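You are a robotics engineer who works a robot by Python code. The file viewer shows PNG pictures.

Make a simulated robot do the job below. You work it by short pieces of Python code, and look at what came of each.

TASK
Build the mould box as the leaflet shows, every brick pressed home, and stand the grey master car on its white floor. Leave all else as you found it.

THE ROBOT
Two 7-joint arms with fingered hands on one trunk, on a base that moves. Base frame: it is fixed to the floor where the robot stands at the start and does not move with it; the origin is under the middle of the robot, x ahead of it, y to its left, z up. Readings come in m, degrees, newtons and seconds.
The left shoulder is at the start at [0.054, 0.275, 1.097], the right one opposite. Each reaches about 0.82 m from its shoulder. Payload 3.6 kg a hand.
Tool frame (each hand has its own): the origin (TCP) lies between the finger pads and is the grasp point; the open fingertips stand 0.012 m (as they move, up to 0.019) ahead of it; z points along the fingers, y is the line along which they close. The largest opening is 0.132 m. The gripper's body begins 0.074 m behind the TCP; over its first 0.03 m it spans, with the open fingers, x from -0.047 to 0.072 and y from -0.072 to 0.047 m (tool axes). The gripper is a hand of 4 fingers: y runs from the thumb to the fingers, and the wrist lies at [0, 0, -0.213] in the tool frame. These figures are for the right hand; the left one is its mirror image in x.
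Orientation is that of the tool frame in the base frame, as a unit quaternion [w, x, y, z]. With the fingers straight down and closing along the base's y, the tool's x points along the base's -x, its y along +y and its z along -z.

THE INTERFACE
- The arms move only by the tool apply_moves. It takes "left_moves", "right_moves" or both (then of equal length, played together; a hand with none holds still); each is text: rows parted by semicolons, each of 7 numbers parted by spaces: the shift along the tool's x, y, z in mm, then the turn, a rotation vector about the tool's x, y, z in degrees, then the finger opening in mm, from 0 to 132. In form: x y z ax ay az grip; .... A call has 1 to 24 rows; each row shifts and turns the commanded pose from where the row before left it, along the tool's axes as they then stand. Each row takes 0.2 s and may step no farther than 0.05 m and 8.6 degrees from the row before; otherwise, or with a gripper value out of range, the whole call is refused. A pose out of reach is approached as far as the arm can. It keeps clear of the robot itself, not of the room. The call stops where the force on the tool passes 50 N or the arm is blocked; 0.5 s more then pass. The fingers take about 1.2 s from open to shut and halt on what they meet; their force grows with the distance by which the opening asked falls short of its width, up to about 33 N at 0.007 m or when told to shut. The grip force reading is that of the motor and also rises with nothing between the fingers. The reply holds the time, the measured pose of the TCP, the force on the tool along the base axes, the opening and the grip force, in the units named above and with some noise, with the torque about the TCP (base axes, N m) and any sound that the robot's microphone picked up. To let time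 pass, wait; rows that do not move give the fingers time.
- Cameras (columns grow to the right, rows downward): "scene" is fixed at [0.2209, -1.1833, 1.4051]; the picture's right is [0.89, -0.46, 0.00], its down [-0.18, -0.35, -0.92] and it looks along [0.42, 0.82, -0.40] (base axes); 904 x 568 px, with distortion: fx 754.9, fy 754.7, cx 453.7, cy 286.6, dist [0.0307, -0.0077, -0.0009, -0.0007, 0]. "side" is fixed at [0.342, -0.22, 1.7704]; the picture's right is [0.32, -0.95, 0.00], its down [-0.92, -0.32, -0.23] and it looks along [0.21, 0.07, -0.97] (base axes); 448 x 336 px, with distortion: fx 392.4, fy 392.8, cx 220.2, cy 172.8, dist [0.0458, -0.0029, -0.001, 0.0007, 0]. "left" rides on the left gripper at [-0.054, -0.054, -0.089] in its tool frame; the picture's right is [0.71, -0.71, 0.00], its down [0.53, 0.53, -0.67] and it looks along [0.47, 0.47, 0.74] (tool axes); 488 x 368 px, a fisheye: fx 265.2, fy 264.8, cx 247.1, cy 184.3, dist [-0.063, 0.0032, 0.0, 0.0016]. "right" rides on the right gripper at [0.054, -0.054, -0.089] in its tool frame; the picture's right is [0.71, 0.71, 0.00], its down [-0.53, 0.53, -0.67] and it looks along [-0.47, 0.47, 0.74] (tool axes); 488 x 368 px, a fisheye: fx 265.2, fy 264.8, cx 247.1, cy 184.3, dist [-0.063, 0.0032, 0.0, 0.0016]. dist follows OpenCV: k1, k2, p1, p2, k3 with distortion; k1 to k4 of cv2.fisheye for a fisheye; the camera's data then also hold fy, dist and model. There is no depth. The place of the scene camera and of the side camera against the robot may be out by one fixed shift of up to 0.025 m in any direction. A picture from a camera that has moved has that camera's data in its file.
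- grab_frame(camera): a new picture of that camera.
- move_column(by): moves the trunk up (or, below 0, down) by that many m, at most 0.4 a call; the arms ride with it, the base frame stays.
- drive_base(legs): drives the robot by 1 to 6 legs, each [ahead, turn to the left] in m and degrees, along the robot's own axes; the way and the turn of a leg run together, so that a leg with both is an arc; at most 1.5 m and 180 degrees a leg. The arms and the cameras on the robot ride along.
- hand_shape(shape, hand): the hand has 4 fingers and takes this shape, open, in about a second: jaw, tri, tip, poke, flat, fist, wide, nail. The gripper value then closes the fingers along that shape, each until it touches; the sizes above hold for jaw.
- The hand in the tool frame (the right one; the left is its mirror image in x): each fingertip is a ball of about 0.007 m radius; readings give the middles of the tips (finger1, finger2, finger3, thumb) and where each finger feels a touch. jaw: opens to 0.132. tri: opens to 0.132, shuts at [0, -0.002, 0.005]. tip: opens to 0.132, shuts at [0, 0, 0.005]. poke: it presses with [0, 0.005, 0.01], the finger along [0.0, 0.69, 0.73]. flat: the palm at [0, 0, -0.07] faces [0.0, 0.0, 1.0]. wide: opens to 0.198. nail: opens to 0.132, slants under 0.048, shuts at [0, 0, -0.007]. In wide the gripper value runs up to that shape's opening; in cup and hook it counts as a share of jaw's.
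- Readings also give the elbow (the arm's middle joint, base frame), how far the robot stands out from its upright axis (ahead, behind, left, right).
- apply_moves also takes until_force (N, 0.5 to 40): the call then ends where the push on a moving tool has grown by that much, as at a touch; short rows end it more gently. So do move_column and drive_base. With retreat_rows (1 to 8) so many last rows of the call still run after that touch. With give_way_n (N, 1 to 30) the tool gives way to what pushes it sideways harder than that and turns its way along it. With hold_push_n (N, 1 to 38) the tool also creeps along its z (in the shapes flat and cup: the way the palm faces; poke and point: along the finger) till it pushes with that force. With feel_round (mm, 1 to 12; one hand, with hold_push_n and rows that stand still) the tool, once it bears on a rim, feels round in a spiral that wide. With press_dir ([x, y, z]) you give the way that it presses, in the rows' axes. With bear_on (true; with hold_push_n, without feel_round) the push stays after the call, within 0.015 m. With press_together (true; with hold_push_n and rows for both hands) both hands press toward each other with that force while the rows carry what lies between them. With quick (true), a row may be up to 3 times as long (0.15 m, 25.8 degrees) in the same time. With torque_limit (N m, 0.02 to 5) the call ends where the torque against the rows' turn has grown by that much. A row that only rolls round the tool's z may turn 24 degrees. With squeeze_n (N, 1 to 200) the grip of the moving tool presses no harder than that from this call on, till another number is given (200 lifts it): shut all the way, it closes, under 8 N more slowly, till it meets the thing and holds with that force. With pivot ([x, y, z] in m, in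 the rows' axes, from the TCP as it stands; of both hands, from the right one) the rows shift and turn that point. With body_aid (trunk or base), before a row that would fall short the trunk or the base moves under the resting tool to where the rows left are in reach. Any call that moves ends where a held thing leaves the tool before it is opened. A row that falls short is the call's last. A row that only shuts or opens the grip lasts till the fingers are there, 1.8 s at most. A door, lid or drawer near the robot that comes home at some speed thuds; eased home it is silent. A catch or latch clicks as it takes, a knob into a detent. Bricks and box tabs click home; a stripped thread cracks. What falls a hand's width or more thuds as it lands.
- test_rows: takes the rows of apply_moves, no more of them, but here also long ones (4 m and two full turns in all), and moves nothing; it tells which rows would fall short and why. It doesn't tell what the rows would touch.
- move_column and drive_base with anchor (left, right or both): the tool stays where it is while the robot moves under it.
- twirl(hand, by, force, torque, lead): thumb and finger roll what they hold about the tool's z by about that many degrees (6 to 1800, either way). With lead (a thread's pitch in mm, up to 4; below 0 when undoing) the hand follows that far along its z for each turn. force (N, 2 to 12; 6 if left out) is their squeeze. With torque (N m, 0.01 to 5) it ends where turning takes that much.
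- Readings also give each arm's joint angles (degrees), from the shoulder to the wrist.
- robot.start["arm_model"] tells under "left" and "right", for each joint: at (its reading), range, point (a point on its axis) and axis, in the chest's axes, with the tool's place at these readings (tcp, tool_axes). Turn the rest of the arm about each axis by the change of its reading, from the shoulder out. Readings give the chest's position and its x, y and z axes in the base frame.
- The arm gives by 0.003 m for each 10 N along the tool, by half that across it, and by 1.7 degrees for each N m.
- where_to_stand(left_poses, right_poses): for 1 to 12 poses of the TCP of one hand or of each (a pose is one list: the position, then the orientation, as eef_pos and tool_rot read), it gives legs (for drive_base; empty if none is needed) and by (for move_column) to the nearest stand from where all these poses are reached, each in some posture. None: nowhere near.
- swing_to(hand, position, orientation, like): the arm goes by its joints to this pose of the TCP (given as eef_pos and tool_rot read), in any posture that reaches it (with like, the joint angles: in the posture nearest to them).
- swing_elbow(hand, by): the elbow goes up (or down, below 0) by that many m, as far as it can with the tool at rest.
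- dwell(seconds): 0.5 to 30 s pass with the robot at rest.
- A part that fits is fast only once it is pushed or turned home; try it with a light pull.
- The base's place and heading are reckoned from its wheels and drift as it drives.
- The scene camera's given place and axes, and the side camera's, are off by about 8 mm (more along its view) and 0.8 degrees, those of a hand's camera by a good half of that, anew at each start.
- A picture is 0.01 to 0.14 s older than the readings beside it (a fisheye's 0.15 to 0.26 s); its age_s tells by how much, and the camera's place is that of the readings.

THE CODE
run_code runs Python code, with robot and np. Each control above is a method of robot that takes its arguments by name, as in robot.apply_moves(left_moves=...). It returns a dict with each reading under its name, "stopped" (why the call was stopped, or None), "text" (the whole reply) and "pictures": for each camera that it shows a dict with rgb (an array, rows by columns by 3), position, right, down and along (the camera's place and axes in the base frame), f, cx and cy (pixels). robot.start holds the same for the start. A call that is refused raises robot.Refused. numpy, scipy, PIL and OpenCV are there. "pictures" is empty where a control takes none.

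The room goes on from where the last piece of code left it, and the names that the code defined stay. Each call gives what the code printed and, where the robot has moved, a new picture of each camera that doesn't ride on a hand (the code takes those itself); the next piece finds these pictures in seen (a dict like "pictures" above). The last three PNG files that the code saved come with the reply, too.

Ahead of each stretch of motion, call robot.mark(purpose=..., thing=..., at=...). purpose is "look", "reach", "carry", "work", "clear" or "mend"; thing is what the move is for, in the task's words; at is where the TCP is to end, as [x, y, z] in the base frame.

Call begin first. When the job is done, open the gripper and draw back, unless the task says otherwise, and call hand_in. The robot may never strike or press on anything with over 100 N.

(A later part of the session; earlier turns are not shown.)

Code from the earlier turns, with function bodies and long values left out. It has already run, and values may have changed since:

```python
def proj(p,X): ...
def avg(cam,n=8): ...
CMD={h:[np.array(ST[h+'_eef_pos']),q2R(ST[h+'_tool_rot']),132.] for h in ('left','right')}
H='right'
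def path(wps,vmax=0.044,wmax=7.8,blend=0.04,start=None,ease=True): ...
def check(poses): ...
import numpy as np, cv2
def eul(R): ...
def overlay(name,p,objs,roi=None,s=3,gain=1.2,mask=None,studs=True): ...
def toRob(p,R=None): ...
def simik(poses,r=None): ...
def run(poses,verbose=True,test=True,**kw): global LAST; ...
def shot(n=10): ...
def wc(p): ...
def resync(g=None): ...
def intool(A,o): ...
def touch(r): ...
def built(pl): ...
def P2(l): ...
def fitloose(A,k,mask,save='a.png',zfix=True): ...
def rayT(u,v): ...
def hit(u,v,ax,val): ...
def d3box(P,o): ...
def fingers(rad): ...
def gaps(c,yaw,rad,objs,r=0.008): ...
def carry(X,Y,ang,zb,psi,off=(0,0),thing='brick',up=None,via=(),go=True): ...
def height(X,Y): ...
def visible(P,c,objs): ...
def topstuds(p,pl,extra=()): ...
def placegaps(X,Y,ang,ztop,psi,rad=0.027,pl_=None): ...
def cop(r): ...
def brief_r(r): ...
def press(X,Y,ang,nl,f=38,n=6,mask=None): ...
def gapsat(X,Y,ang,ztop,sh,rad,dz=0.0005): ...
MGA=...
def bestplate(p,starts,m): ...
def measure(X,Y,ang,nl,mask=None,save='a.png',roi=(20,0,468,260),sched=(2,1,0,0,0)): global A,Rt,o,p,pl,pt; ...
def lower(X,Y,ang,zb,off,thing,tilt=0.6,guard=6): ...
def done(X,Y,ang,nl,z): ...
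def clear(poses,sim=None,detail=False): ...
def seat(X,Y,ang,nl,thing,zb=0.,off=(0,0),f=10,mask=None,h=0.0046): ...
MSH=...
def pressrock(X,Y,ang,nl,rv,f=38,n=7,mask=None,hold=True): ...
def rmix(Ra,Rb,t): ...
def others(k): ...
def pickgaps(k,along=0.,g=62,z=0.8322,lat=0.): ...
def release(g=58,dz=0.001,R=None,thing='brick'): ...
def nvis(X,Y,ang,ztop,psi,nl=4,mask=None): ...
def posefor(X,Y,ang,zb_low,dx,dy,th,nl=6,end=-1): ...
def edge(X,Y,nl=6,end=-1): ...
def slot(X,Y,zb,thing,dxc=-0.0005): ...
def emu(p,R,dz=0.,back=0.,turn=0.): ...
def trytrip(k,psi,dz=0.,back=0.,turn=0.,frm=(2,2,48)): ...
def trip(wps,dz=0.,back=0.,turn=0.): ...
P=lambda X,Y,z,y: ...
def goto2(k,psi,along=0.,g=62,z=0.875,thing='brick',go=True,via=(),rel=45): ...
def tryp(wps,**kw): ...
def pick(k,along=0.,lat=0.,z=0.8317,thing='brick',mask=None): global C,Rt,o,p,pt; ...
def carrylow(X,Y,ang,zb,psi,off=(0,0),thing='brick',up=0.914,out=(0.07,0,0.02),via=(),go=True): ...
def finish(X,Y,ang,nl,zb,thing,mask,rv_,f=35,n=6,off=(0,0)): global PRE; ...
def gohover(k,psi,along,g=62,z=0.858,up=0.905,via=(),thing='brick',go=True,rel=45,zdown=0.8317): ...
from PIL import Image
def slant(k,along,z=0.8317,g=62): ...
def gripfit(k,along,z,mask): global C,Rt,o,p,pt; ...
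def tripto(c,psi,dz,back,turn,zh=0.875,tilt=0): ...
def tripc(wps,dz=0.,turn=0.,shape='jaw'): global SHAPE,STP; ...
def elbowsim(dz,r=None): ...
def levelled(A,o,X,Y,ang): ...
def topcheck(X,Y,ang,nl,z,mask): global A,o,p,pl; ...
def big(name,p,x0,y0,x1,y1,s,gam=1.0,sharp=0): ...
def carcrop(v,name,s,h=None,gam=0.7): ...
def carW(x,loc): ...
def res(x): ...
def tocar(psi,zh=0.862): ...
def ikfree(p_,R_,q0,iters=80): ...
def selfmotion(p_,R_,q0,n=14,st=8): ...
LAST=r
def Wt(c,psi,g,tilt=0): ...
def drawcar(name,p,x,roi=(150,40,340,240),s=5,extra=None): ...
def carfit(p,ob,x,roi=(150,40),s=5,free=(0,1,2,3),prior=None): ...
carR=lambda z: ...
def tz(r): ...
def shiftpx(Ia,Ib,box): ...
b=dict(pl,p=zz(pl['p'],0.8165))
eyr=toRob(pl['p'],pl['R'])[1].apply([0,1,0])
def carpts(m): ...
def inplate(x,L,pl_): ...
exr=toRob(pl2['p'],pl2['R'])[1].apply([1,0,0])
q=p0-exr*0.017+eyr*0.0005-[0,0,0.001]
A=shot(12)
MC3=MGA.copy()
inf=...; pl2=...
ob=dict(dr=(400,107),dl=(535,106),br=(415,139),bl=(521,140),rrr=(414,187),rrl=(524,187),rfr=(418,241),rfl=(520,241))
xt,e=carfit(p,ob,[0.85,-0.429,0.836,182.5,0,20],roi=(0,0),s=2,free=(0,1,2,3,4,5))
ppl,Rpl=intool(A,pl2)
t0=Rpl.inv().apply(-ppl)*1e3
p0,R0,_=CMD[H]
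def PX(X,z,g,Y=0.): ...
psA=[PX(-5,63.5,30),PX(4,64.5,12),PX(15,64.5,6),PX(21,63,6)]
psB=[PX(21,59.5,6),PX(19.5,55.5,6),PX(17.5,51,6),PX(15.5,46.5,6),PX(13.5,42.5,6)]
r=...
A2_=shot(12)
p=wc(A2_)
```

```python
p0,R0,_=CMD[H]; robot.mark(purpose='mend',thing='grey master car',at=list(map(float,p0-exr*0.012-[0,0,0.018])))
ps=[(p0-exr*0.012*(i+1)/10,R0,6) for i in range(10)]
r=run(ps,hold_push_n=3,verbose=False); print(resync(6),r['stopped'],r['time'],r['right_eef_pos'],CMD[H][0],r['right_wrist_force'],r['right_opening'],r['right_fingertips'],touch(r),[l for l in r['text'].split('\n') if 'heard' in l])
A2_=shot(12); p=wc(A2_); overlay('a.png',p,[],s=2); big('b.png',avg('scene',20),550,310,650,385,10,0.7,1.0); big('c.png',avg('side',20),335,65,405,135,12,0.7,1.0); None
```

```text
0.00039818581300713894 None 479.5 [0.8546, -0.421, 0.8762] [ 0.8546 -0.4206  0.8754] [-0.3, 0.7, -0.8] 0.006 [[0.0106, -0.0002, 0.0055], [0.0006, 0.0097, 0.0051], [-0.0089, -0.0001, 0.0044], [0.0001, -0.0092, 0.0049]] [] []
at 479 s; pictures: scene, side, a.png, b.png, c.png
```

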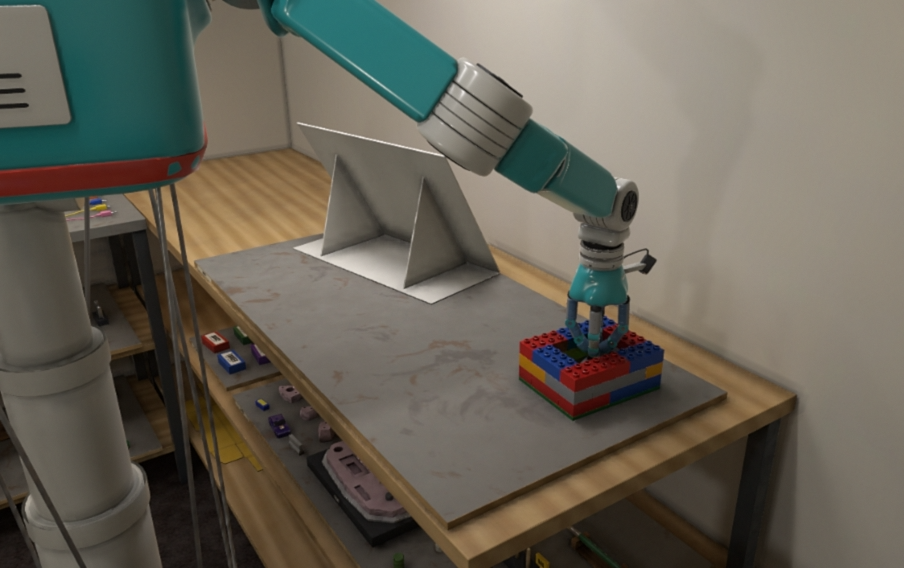

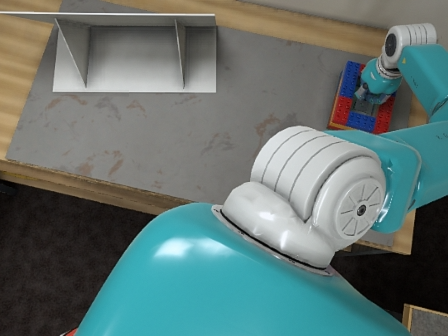

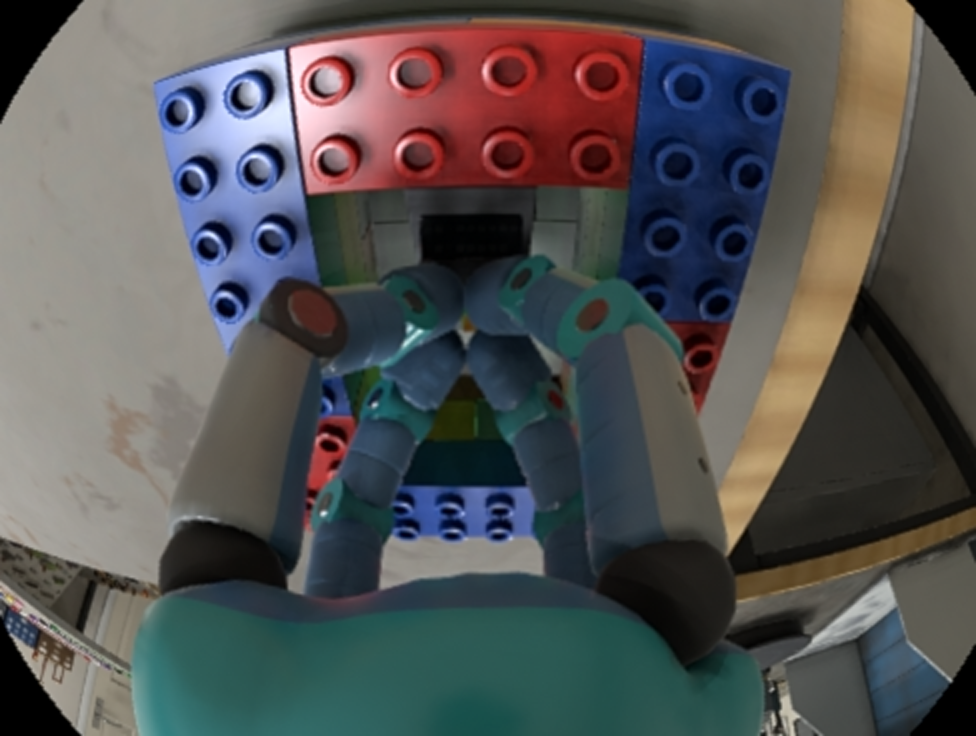

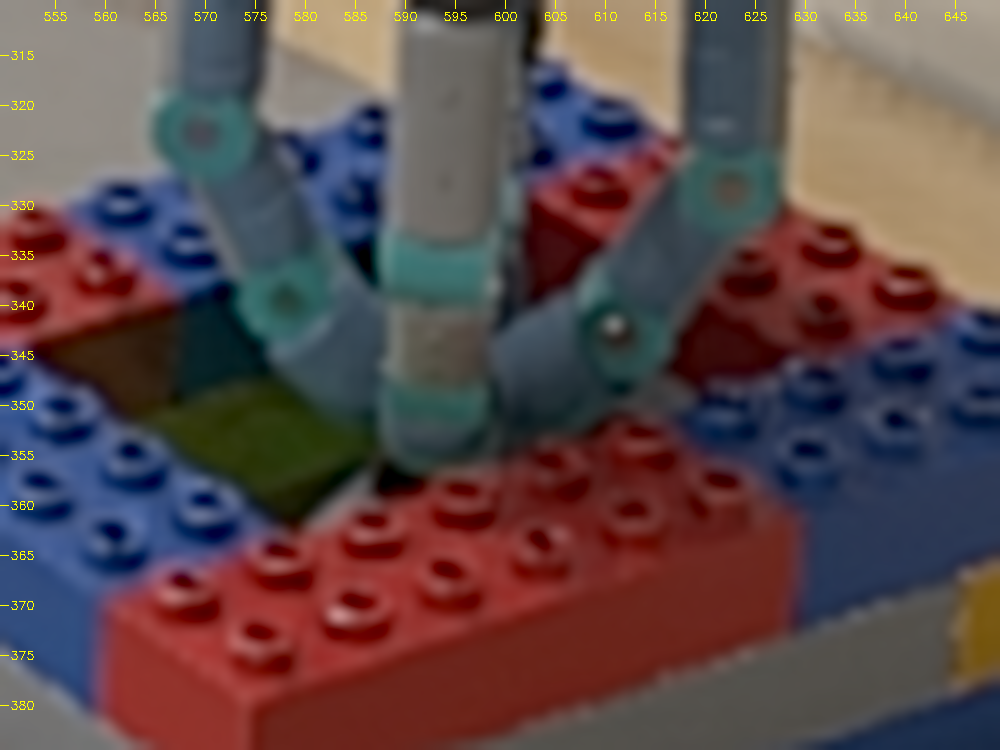

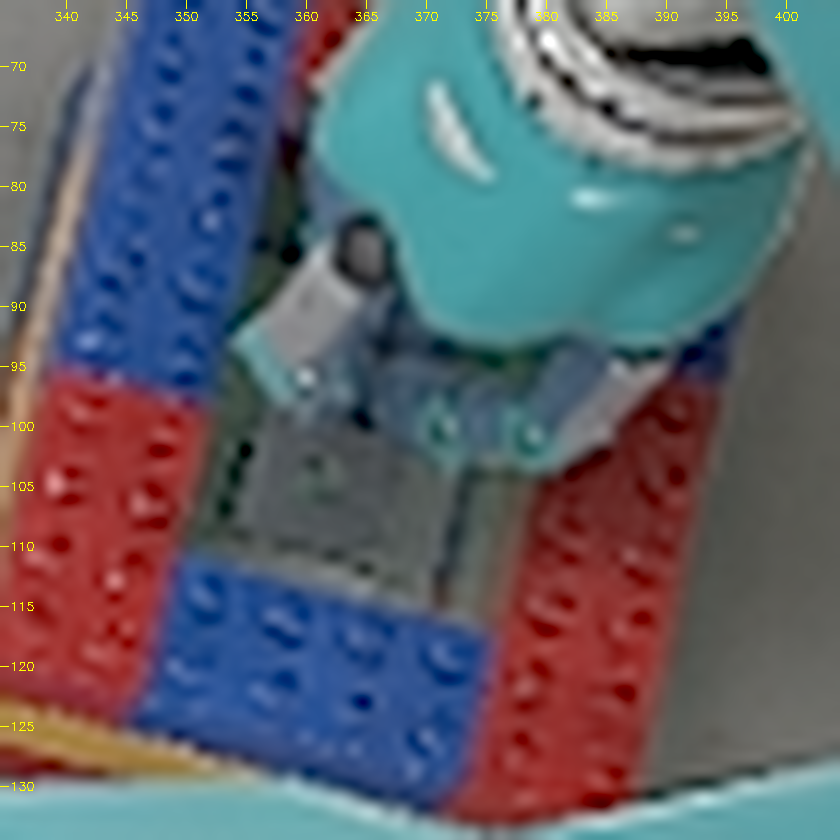

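```python
def plate_now(Aq,mask):
    p_=wc(Aq); pl_,inf=bestplate(p_,[b]+[dict(b,p=b['p']+d) for d in ([0,0,-.002],[0,0,.002],[.002,0,0],[-.002,0,0],[0,.002,0],[0,-.002,0])],mask)
    ppl,Rpl=intool(Aq,pl_); t=Rpl.inv().apply(-ppl)*1e3; tp=Rpl.inv().apply(np.array(LAST['right_fingertips'])-ppl)*1e3
    print('plate',np.round(pl_['p'],4),np.round(eul(pl_['R']),1),inf['n'],round(inf['med'],2),'TCP',np.round(t,1)); return pl_,t,tp
MK=MGA|MSH; MK[90:240,185:280]=True; MK[:130,330:]=False
pl2,t0,tp=plate_now(A2_,MK); p0,R0,_=CMD[H]
psA=[PX(t0[0],70,6),PX(14,79,20,3),PX(35,80,55,16),PX(58,80,90,29),PX(75,80,102,38.5),PX(79.3,79,102,40.8)]
print(check(psA+[PX(79.3,55,102,40.8),PX(79.3,30,102,40.8)]),np.round(simik(psA+[PX(79.3,30,102,40.8)])[-1][0]))
if abs(t0[0]-9)<3 and abs(t0[2]-58.5)<2.5:
    robot.mark(purpose='mend',thing='grey master car',at=list(map(float,PX(79.3,32,102,40.8)[0])))
    r=run(psA,verbose=False); print(r['stopped'],r['right_eef_pos'],r['right_wrist_force'],r['right_opening'],r['right_fingertips'],touch(r))
    A=shot(12); p=wc(A); overlay('a.png',p,[pl2]+built(pl2)[-6:],s=2); big('b.png',avg('scene',20),530,270,700,420,6,0.7,1.0)
```

```text
plate [ 0.8343 -0.4296  0.8163] [-0.3  0.4  2.4] 17 0.34 TCP [ 9.5  0.4 57.9]
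every row is in reach [ -26.   49.   26.   40. -112.   61.  -36.]
None [0.9233, -0.3766, 0.8958] [1.4, 0.2, -0.2] 0.0966 [[0.0553, -0.0008, 0.0046], [0.0, 0.0569, 0.0061], [-0.0573, 0.0005, 0.0065], [-0.0008, -0.0564, 0.0061]] []
at 481 s; pictures: scene, side, a.png, b.png
```

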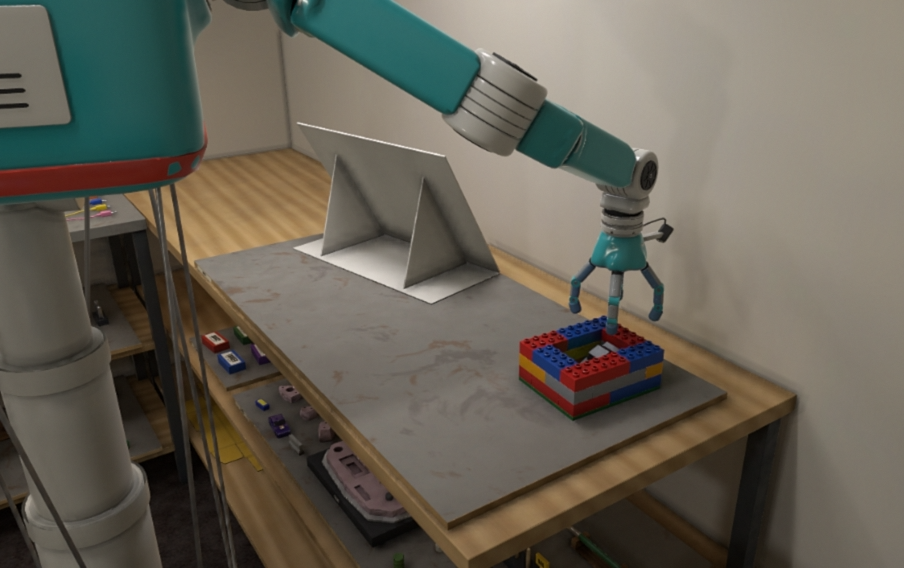

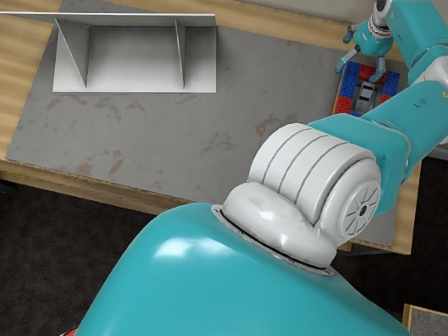

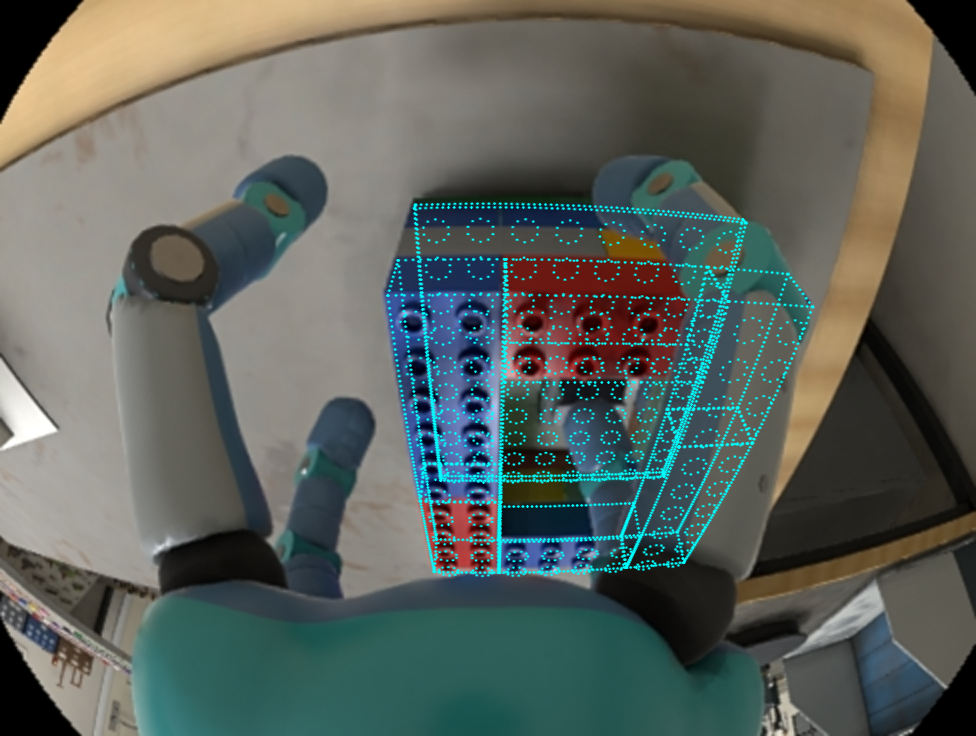

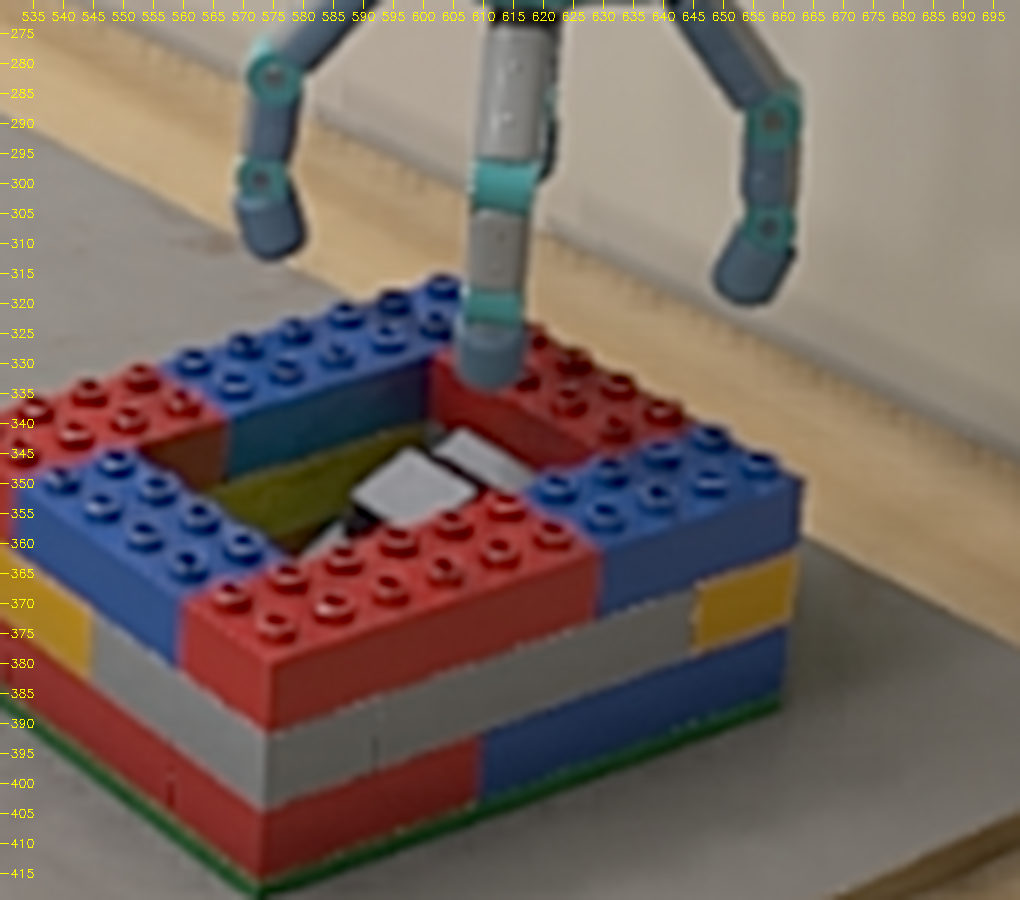

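```python
A=shot(12); MW=np.zeros((368,488),np.uint8)
for poly in ([(590,150),(700,150),(830,310),(770,600),(590,600),(550,390),(620,390),(660,470),(680,290),(590,220)],[(100,230),(290,145),(335,190),(225,315),(285,600),(100,600)],[(270,600),(300,420),(345,390),(385,420),(345,600)],[(100,570),(800,570),(800,736),(100,736)]):
    cv2.fillPoly(MW,[(np.array(poly)/2).astype(np.int32)],1)
MW=MW>0; pl2,t0,tp=plate_now(A,MW); print(np.round(tp,1))
ppl,Rpl=intool(A,pl2); nom=np.array([[.058,0,.0055],[0,.058,.0055],[-.058,0,.0055],[0,-.058,.0055]]); tpn=Rpl.inv().apply(nom-ppl)*1e3; print(np.round(tpn,1))
print(robot.test_rows(right_moves='0 0 0 0 0 0 102')['text'],CMD[H][0]); overlay('a.png',wc(A),built(pl2)[-6:],s=2,mask=MW)
```

```text
plate [ 0.837  -0.4284  0.8164] [-0.3 -0.5  2.5] 30 0.21 TCP [79.2 40.4 78.7]
[[118.8   1.8  73.7]
 [ 38.9   0.3  72.8]
 [ 38.4  80.7  72.6]
 [118.6  80.8  72.4]]
[[120.1  -0.7  72.8]
 [ 38.1  -0.5  73.4]
 [ 38.3  81.5  73.7]
 [120.3  81.3  73. ]]
every row is in reach
right fingertips at the last pose, as now bent (base frame): [[0.964, -0.414, 0.892], [0.885, -0.419, 0.89], [0.88, -0.339, 0.89], [0.96, -0.334, 0.89]] [ 0.9222 -0.3765  0.8965]
at 481 s; pictures: scene, side, a.png
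```

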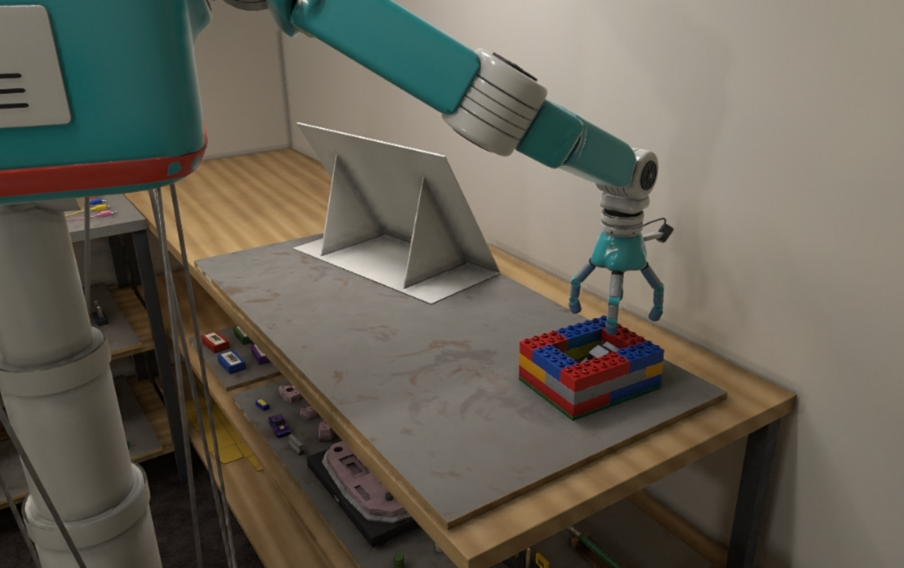

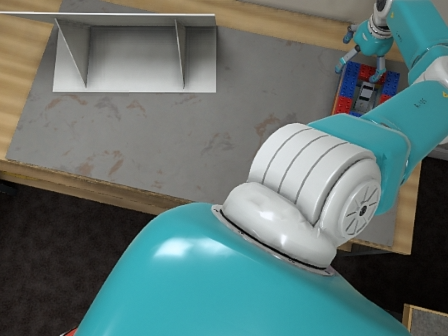

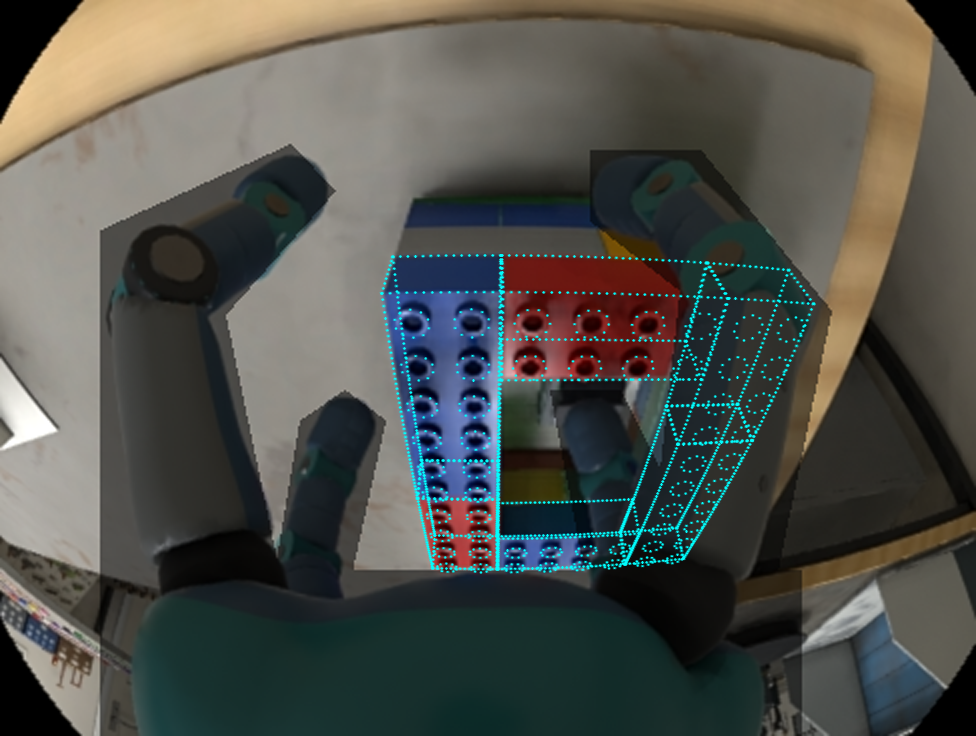

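```python
p0,R0,_=CMD[H]; zt=73.0
ps=[(p0-[0,0,(zt-z_)*1e-3]-exr*dx*1e-3,R0,102) for z_,dx in ((64,0),(56,0),(51,0),(47,0),(43,0.2),(39,0.4),(35,0.7),(31,1.0))]
robot.mark(purpose='mend',thing='grey master car',at=list(map(float,ps[-1][0])))
r=run(ps,until_force=12,verbose=False); print(r['stopped'],r['time'],r['right_eef_pos'],'tip z',round(zt-(p0[2]-r['right_eef_pos'][2])*1e3,1),r['right_wrist_force'],r['right_wrist_torque'],r['right_opening'],r['right_fingertips'],touch(r),[l for l in r['text'].split('\n') if 'heard' in l])
if r['short']: print(resync(102),CMD[H][0])
A=shot(12); overlay('a.png',wc(A),[],s=2); big('b.png',avg('scene',20),530,270,700,420,6,0.7,1.0); big('c.png',avg('side',20),335,65,405,135,12,0.7,1.0); None
```

```text
stopped in row 7 (right hand): the force on the tool changed by as much as was asked; the commanded pose now lies on the row's line, as far along as the tool got 483.1 [0.9224, -0.3761, 0.8732] tip z 49.7 [-0.3, 0.1, 3.5] [-0.19, 0.14, -0.01] 0.1027 [[0.058, -0.0006, 0.0053], [0.0009, 0.0593, 0.0055], [-0.0585, 0.0008, 0.006], [0.0, -0.058, 0.0057]] ['right_touch: [-, [0.0043, 0.062, 0.0123], -, -]'] []
0.0005124368162165268 [ 0.9229 -0.3765  0.8715]
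at 483 s; pictures: scene, side, a.png, b.png, c.png
```

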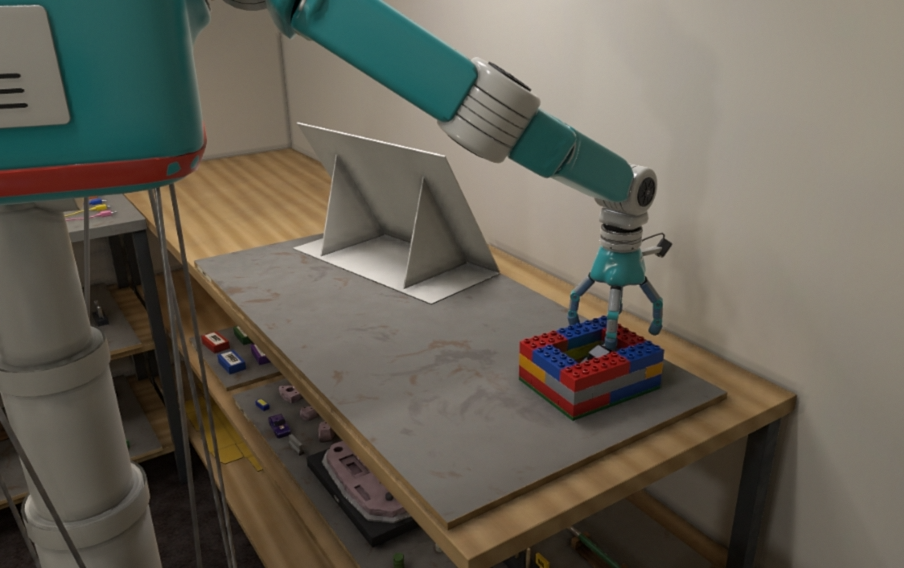

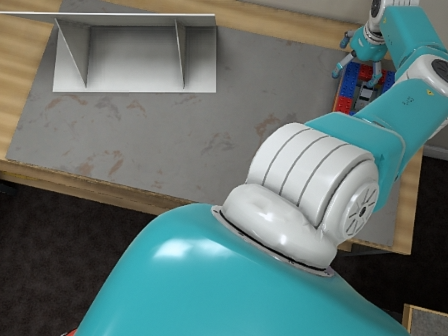

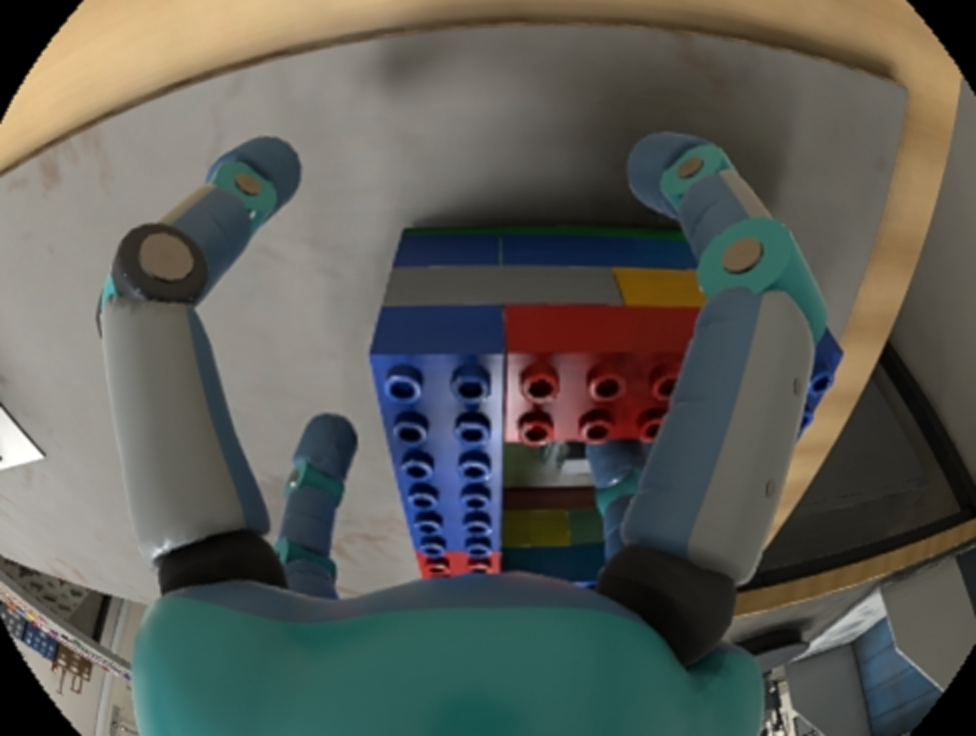

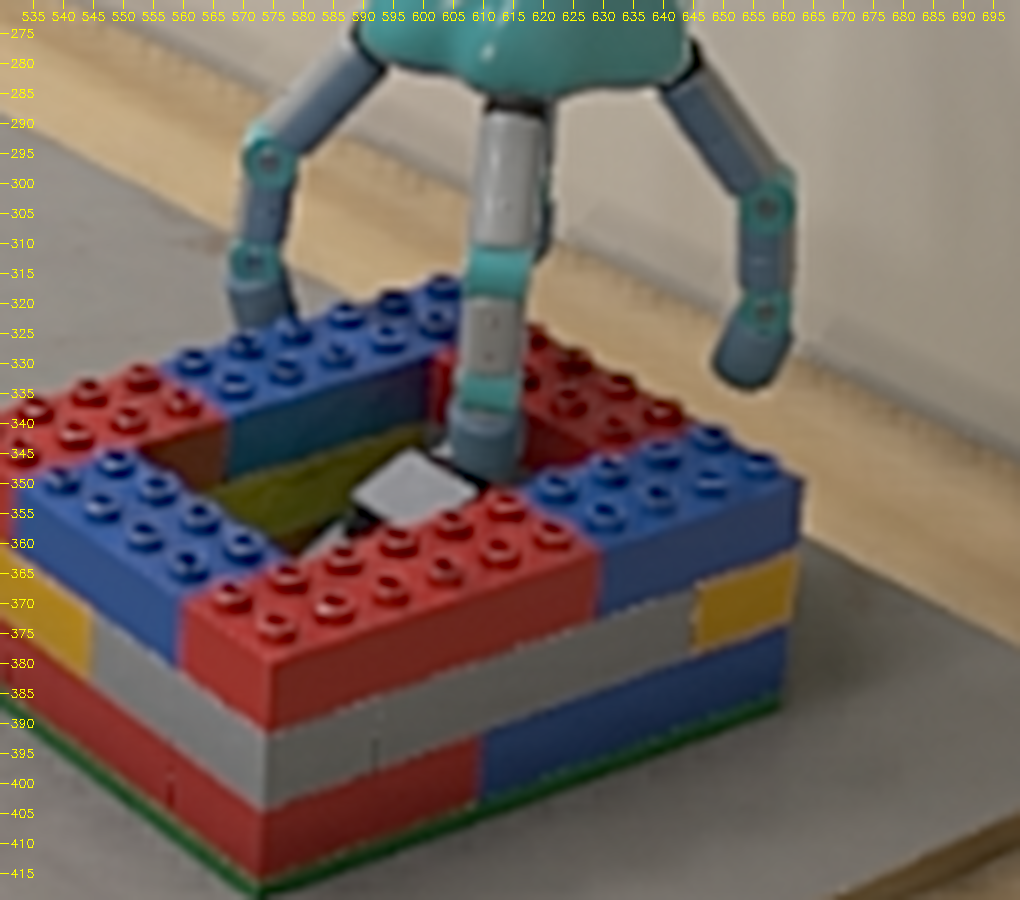

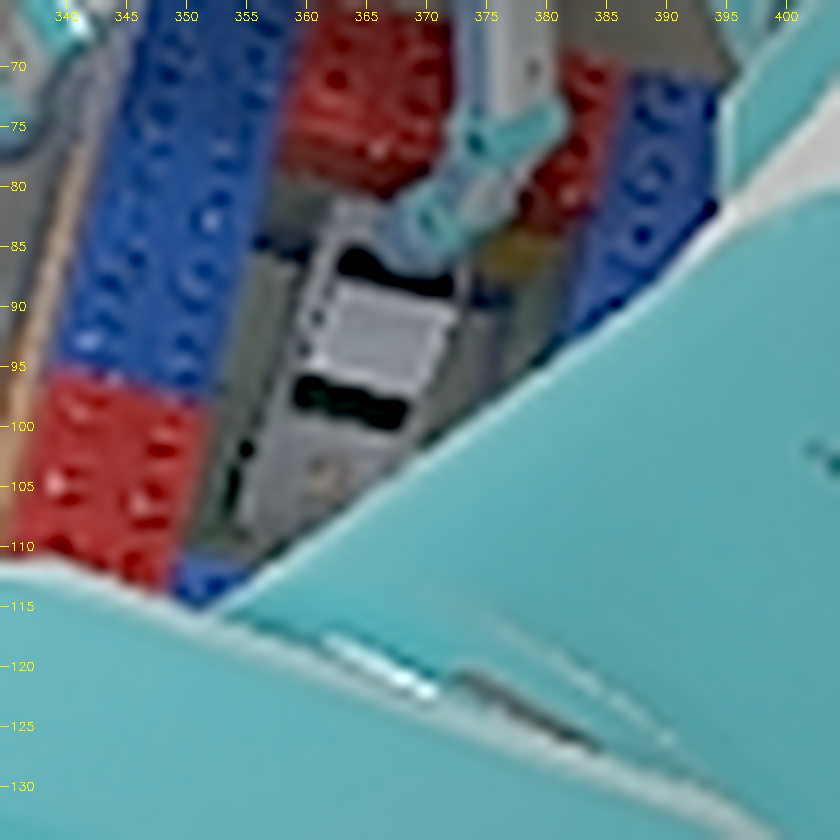

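```python
pl2,t0,tp=plate_now(A,MW); p0,R0,_=CMD[H]; t0[2]-=(LAST['right_eef_pos'][2]-p0[2])*1e3-0.3; print(t0)
first=PX(t0[0],66,102,t0[1])
ps=[first]+path([PX(t0[0],82,102,t0[1]),PX(-72.5,82,102,41),PX(-72.5,74,102,41)],start=first,blend=0.012,vmax=0.04)
print(len(ps),check(ps+[PX(-72.5,45,102,41),PX(-72.5,17,102,41)]),[np.round(x[0],3).tolist() for x in ps])
robot.mark(purpose='mend',thing='grey master car',at=list(map(float,PX(-72.5,20,102,41)[0])))
r=run(ps,verbose=False); print(r['stopped'],r['right_eef_pos'],r['right_wrist_force'],r['right_fingertips'],touch(r))
A=shot(12); overlay('a.png',wc(A),[],s=2); big('c.png',avg('side',20),335,65,405,135,12,0.7,1.0); None
```

```text
plate [ 0.8366 -0.4286  0.8169] [ 0.1 -0.8  2.4] 14 0.19 TCP [79.7 40.7 54.2]
[79.6589 40.7407 52.8336]
6 every row is in reach [[0.923, -0.376, 0.885], [0.911, -0.377, 0.901], [0.871, -0.379, 0.901], [0.831, -0.381, 0.901], [0.791, -0.383, 0.901], [0.771, -0.384, 0.893]]
None [0.7711, -0.386, 0.893] [0.1, 0.2, 0.0] [[0.058, -0.0006, 0.0053], [-0.0008, 0.0569, 0.0056], [-0.0585, 0.0008, 0.006], [0.0, -0.058, 0.0057]] []
at 485 s; pictures: scene, side, a.png, c.png
```

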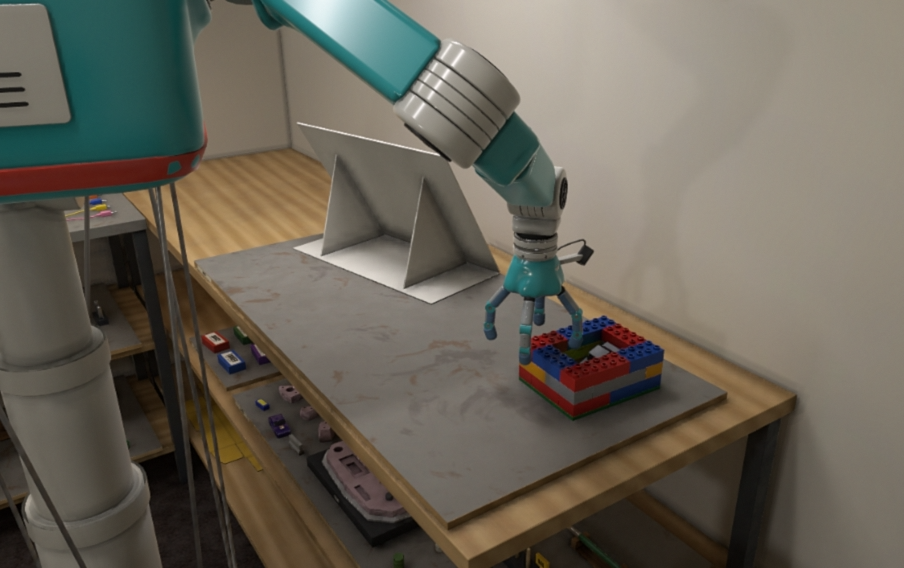

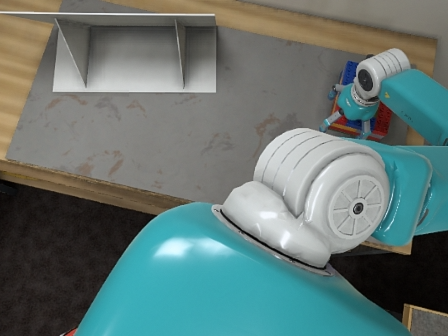

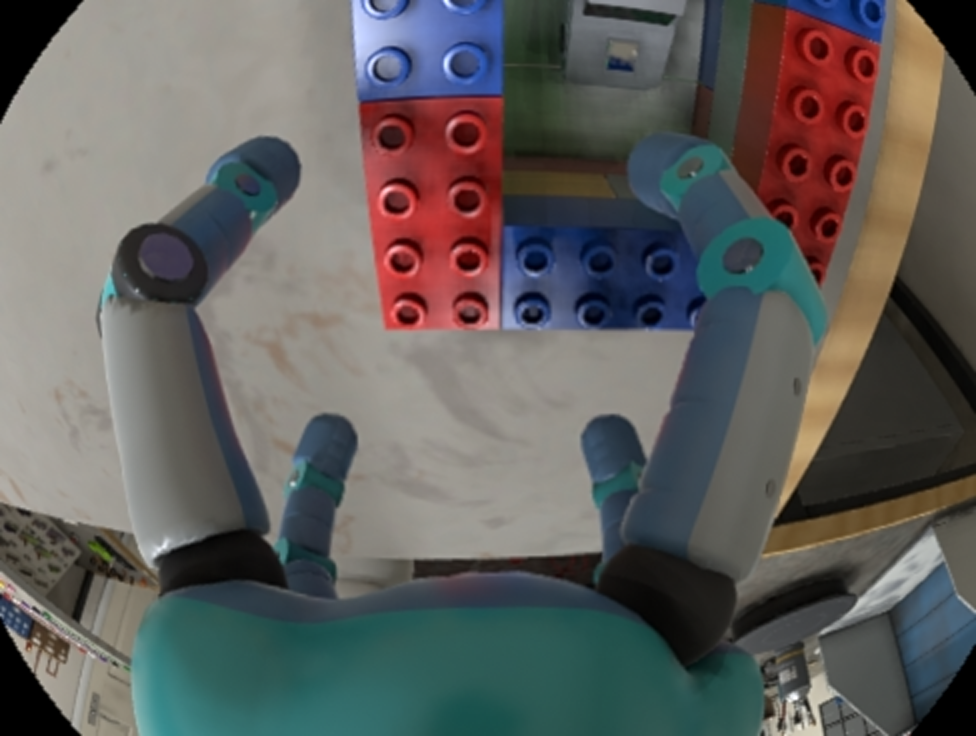

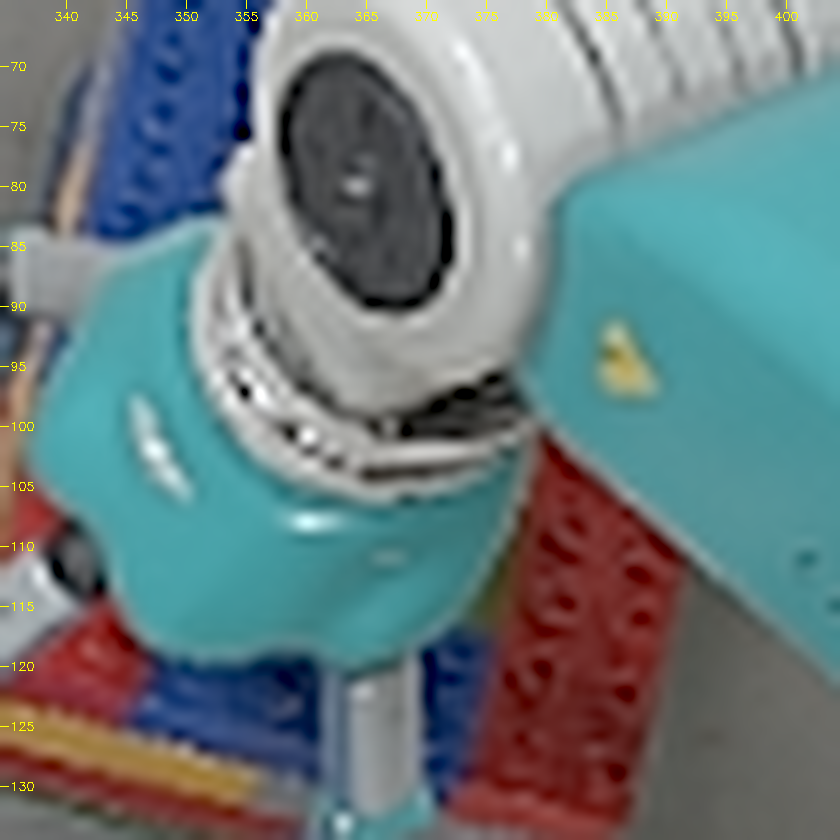

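```python
MW=np.zeros((368,488),np.uint8)
for poly in ([(620,125),(720,125),(835,300),(770,600),(570,600),(575,410),(640,410),(660,440),(685,290),(620,200)],[(90,230),(270,130),(310,175),(215,315),(285,600),(90,600)],[(270,600),(285,440),(330,405),(365,430),(345,600)],[(100,570),(800,570),(800,736),(100,736)]):
    cv2.fillPoly(MW,[(np.array(poly)/2).astype(np.int32)],1)
MW=MW>0; pl2,t0,tp=plate_now(A,MW); print(np.round(tp,1)); p=wc(A)
im=big(None,p,245,0,360,90,8,0.55,0.6)
def dots(im,Lp,roi,s,col):
    for u,v in proj(p,pl2['R'].apply(np.array(Lp)*1e-3)+pl2['p']): cv2.circle(im,(int((u-roi[0]+.5)*s),int((v-roi[1]+.5)*s)),1,col,-1)
Image.fromarray(im).save('b.png')
dots(im,[[-16,y,6.1] for y in np.arange(-32,33,2)],(245,0),8,(255,0,255)); dots(im,[[-48,y,6.1] for y in np.arange(-32,33,2)],(245,0),8,(255,0,255)); dots(im,[[-48,y,9.6] for y in np.arange(-32,33,2)],(245,0),8,(0,255,255))
for X_ in (-19,-22): dots(im,[[X_,y,14.2] for y in np.arange(-12,13,3)],(245,0),8,(255,255,0))
Image.fromarray(im).save('a.png'); print(pl2['R'].inv().apply(p['position']-pl2['p'])*1e3)
```

```text
plate [ 0.8338 -0.4288  0.8157] [ 0.  -0.4  2.4] 22 0.21 TCP [-69.2  40.3  76.8]
[[ -27.8   -0.4   71.5]
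 [-110.1    0.6   71.5]
 [-111.2   81.1   70.8]
 [ -28.2   81.2   70.8]]
[  8.248   35.3508 170.4555]
at 485 s; pictures: b.png, a.png
```

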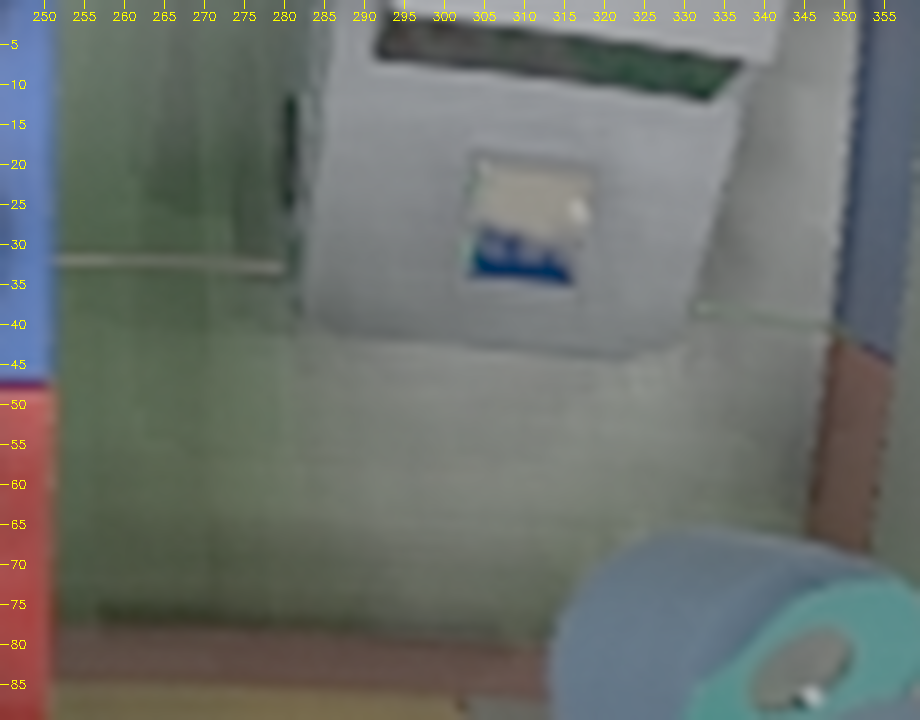

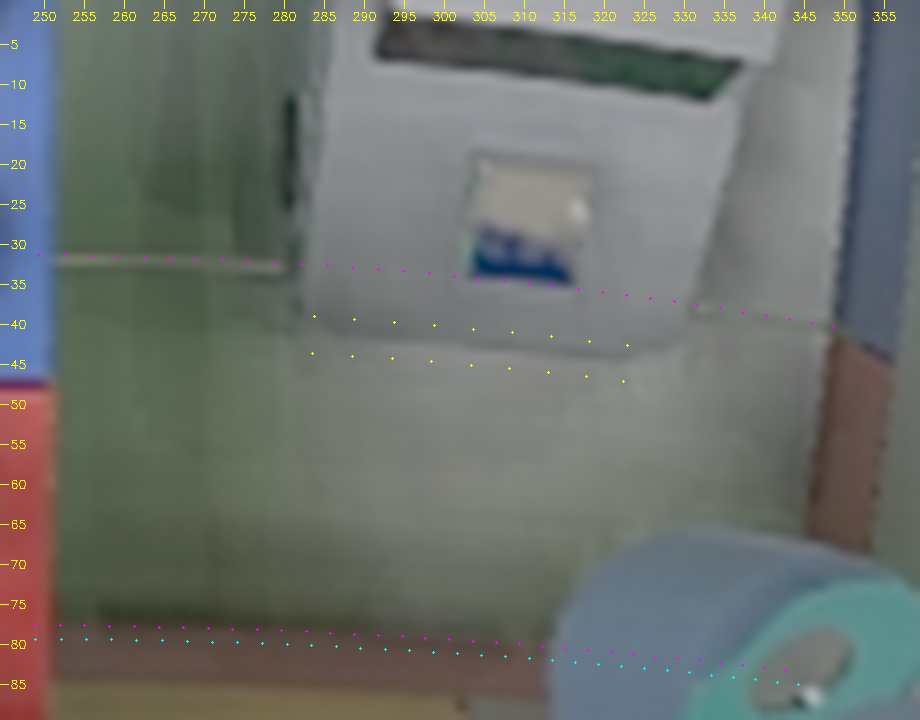

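```python
p0,R0,_=CMD[H]; tf=tp[0].copy()
def FX(X,z,Y=-1.2): return (p0+exr*(X-tf[0])*1e-3+eyr*(Y-tf[1])*1e-3+[0,0,(z-tf[2])*1e-3],R0,102)
robot.mark(purpose='mend',thing='grey master car',at=list(map(float,FX(-32.5,14)[0])))
r=run([FX(-32,62),FX(-32.5,46),FX(-32.5,31),FX(-32.5,22)],verbose=False); print(r['stopped'],r['right_eef_pos'],r['right_wrist_force'],touch(r))
if not r['short'] and not touch(r) and r['right_wrist_force'][2]<1.8:
    r=run([FX(-32.5,18),FX(-32.5,15),FX(-32.5,12.5),FX(-32.5,10.5)],until_force=2,verbose=False); print(r['stopped'],r['right_eef_pos'],r['right_wrist_force'],r['right_fingertips'],touch(r))
    if r['short']: print(resync(102),CMD[H][0],'tip z cmd',tf[2]+(CMD[H][0][2]-p0[2])*1e3)
A=shot(12); overlay('a.png',wc(A),[],s=2); big('b.png',avg('scene',20),470,260,680,420,5,0.7,1.0); None
```

```text
None [0.7661, -0.3869, 0.8422] [0.0, -0.6, 0.3] []
stopped in row 3 (right hand): the force on the tool changed by as much as was asked; the commanded pose now lies on the row's line, as far along as the tool got [0.7667, -0.3862, 0.8369] [0.1, 0.4, 1.9] [[0.058, -0.0006, 0.0053], [-0.0008, 0.0569, 0.0056], [-0.0585, 0.0008, 0.006], [0.0, -0.058, 0.0057]] ['right_touch: [[0.0606, 0.0004, 0.0127], -, -, -]']
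0.0004785645588640974 [ 0.7666 -0.3862  0.8363] tip z cmd 15.149971363908236
at 487 s; pictures: scene, side, a.png, b.png
```

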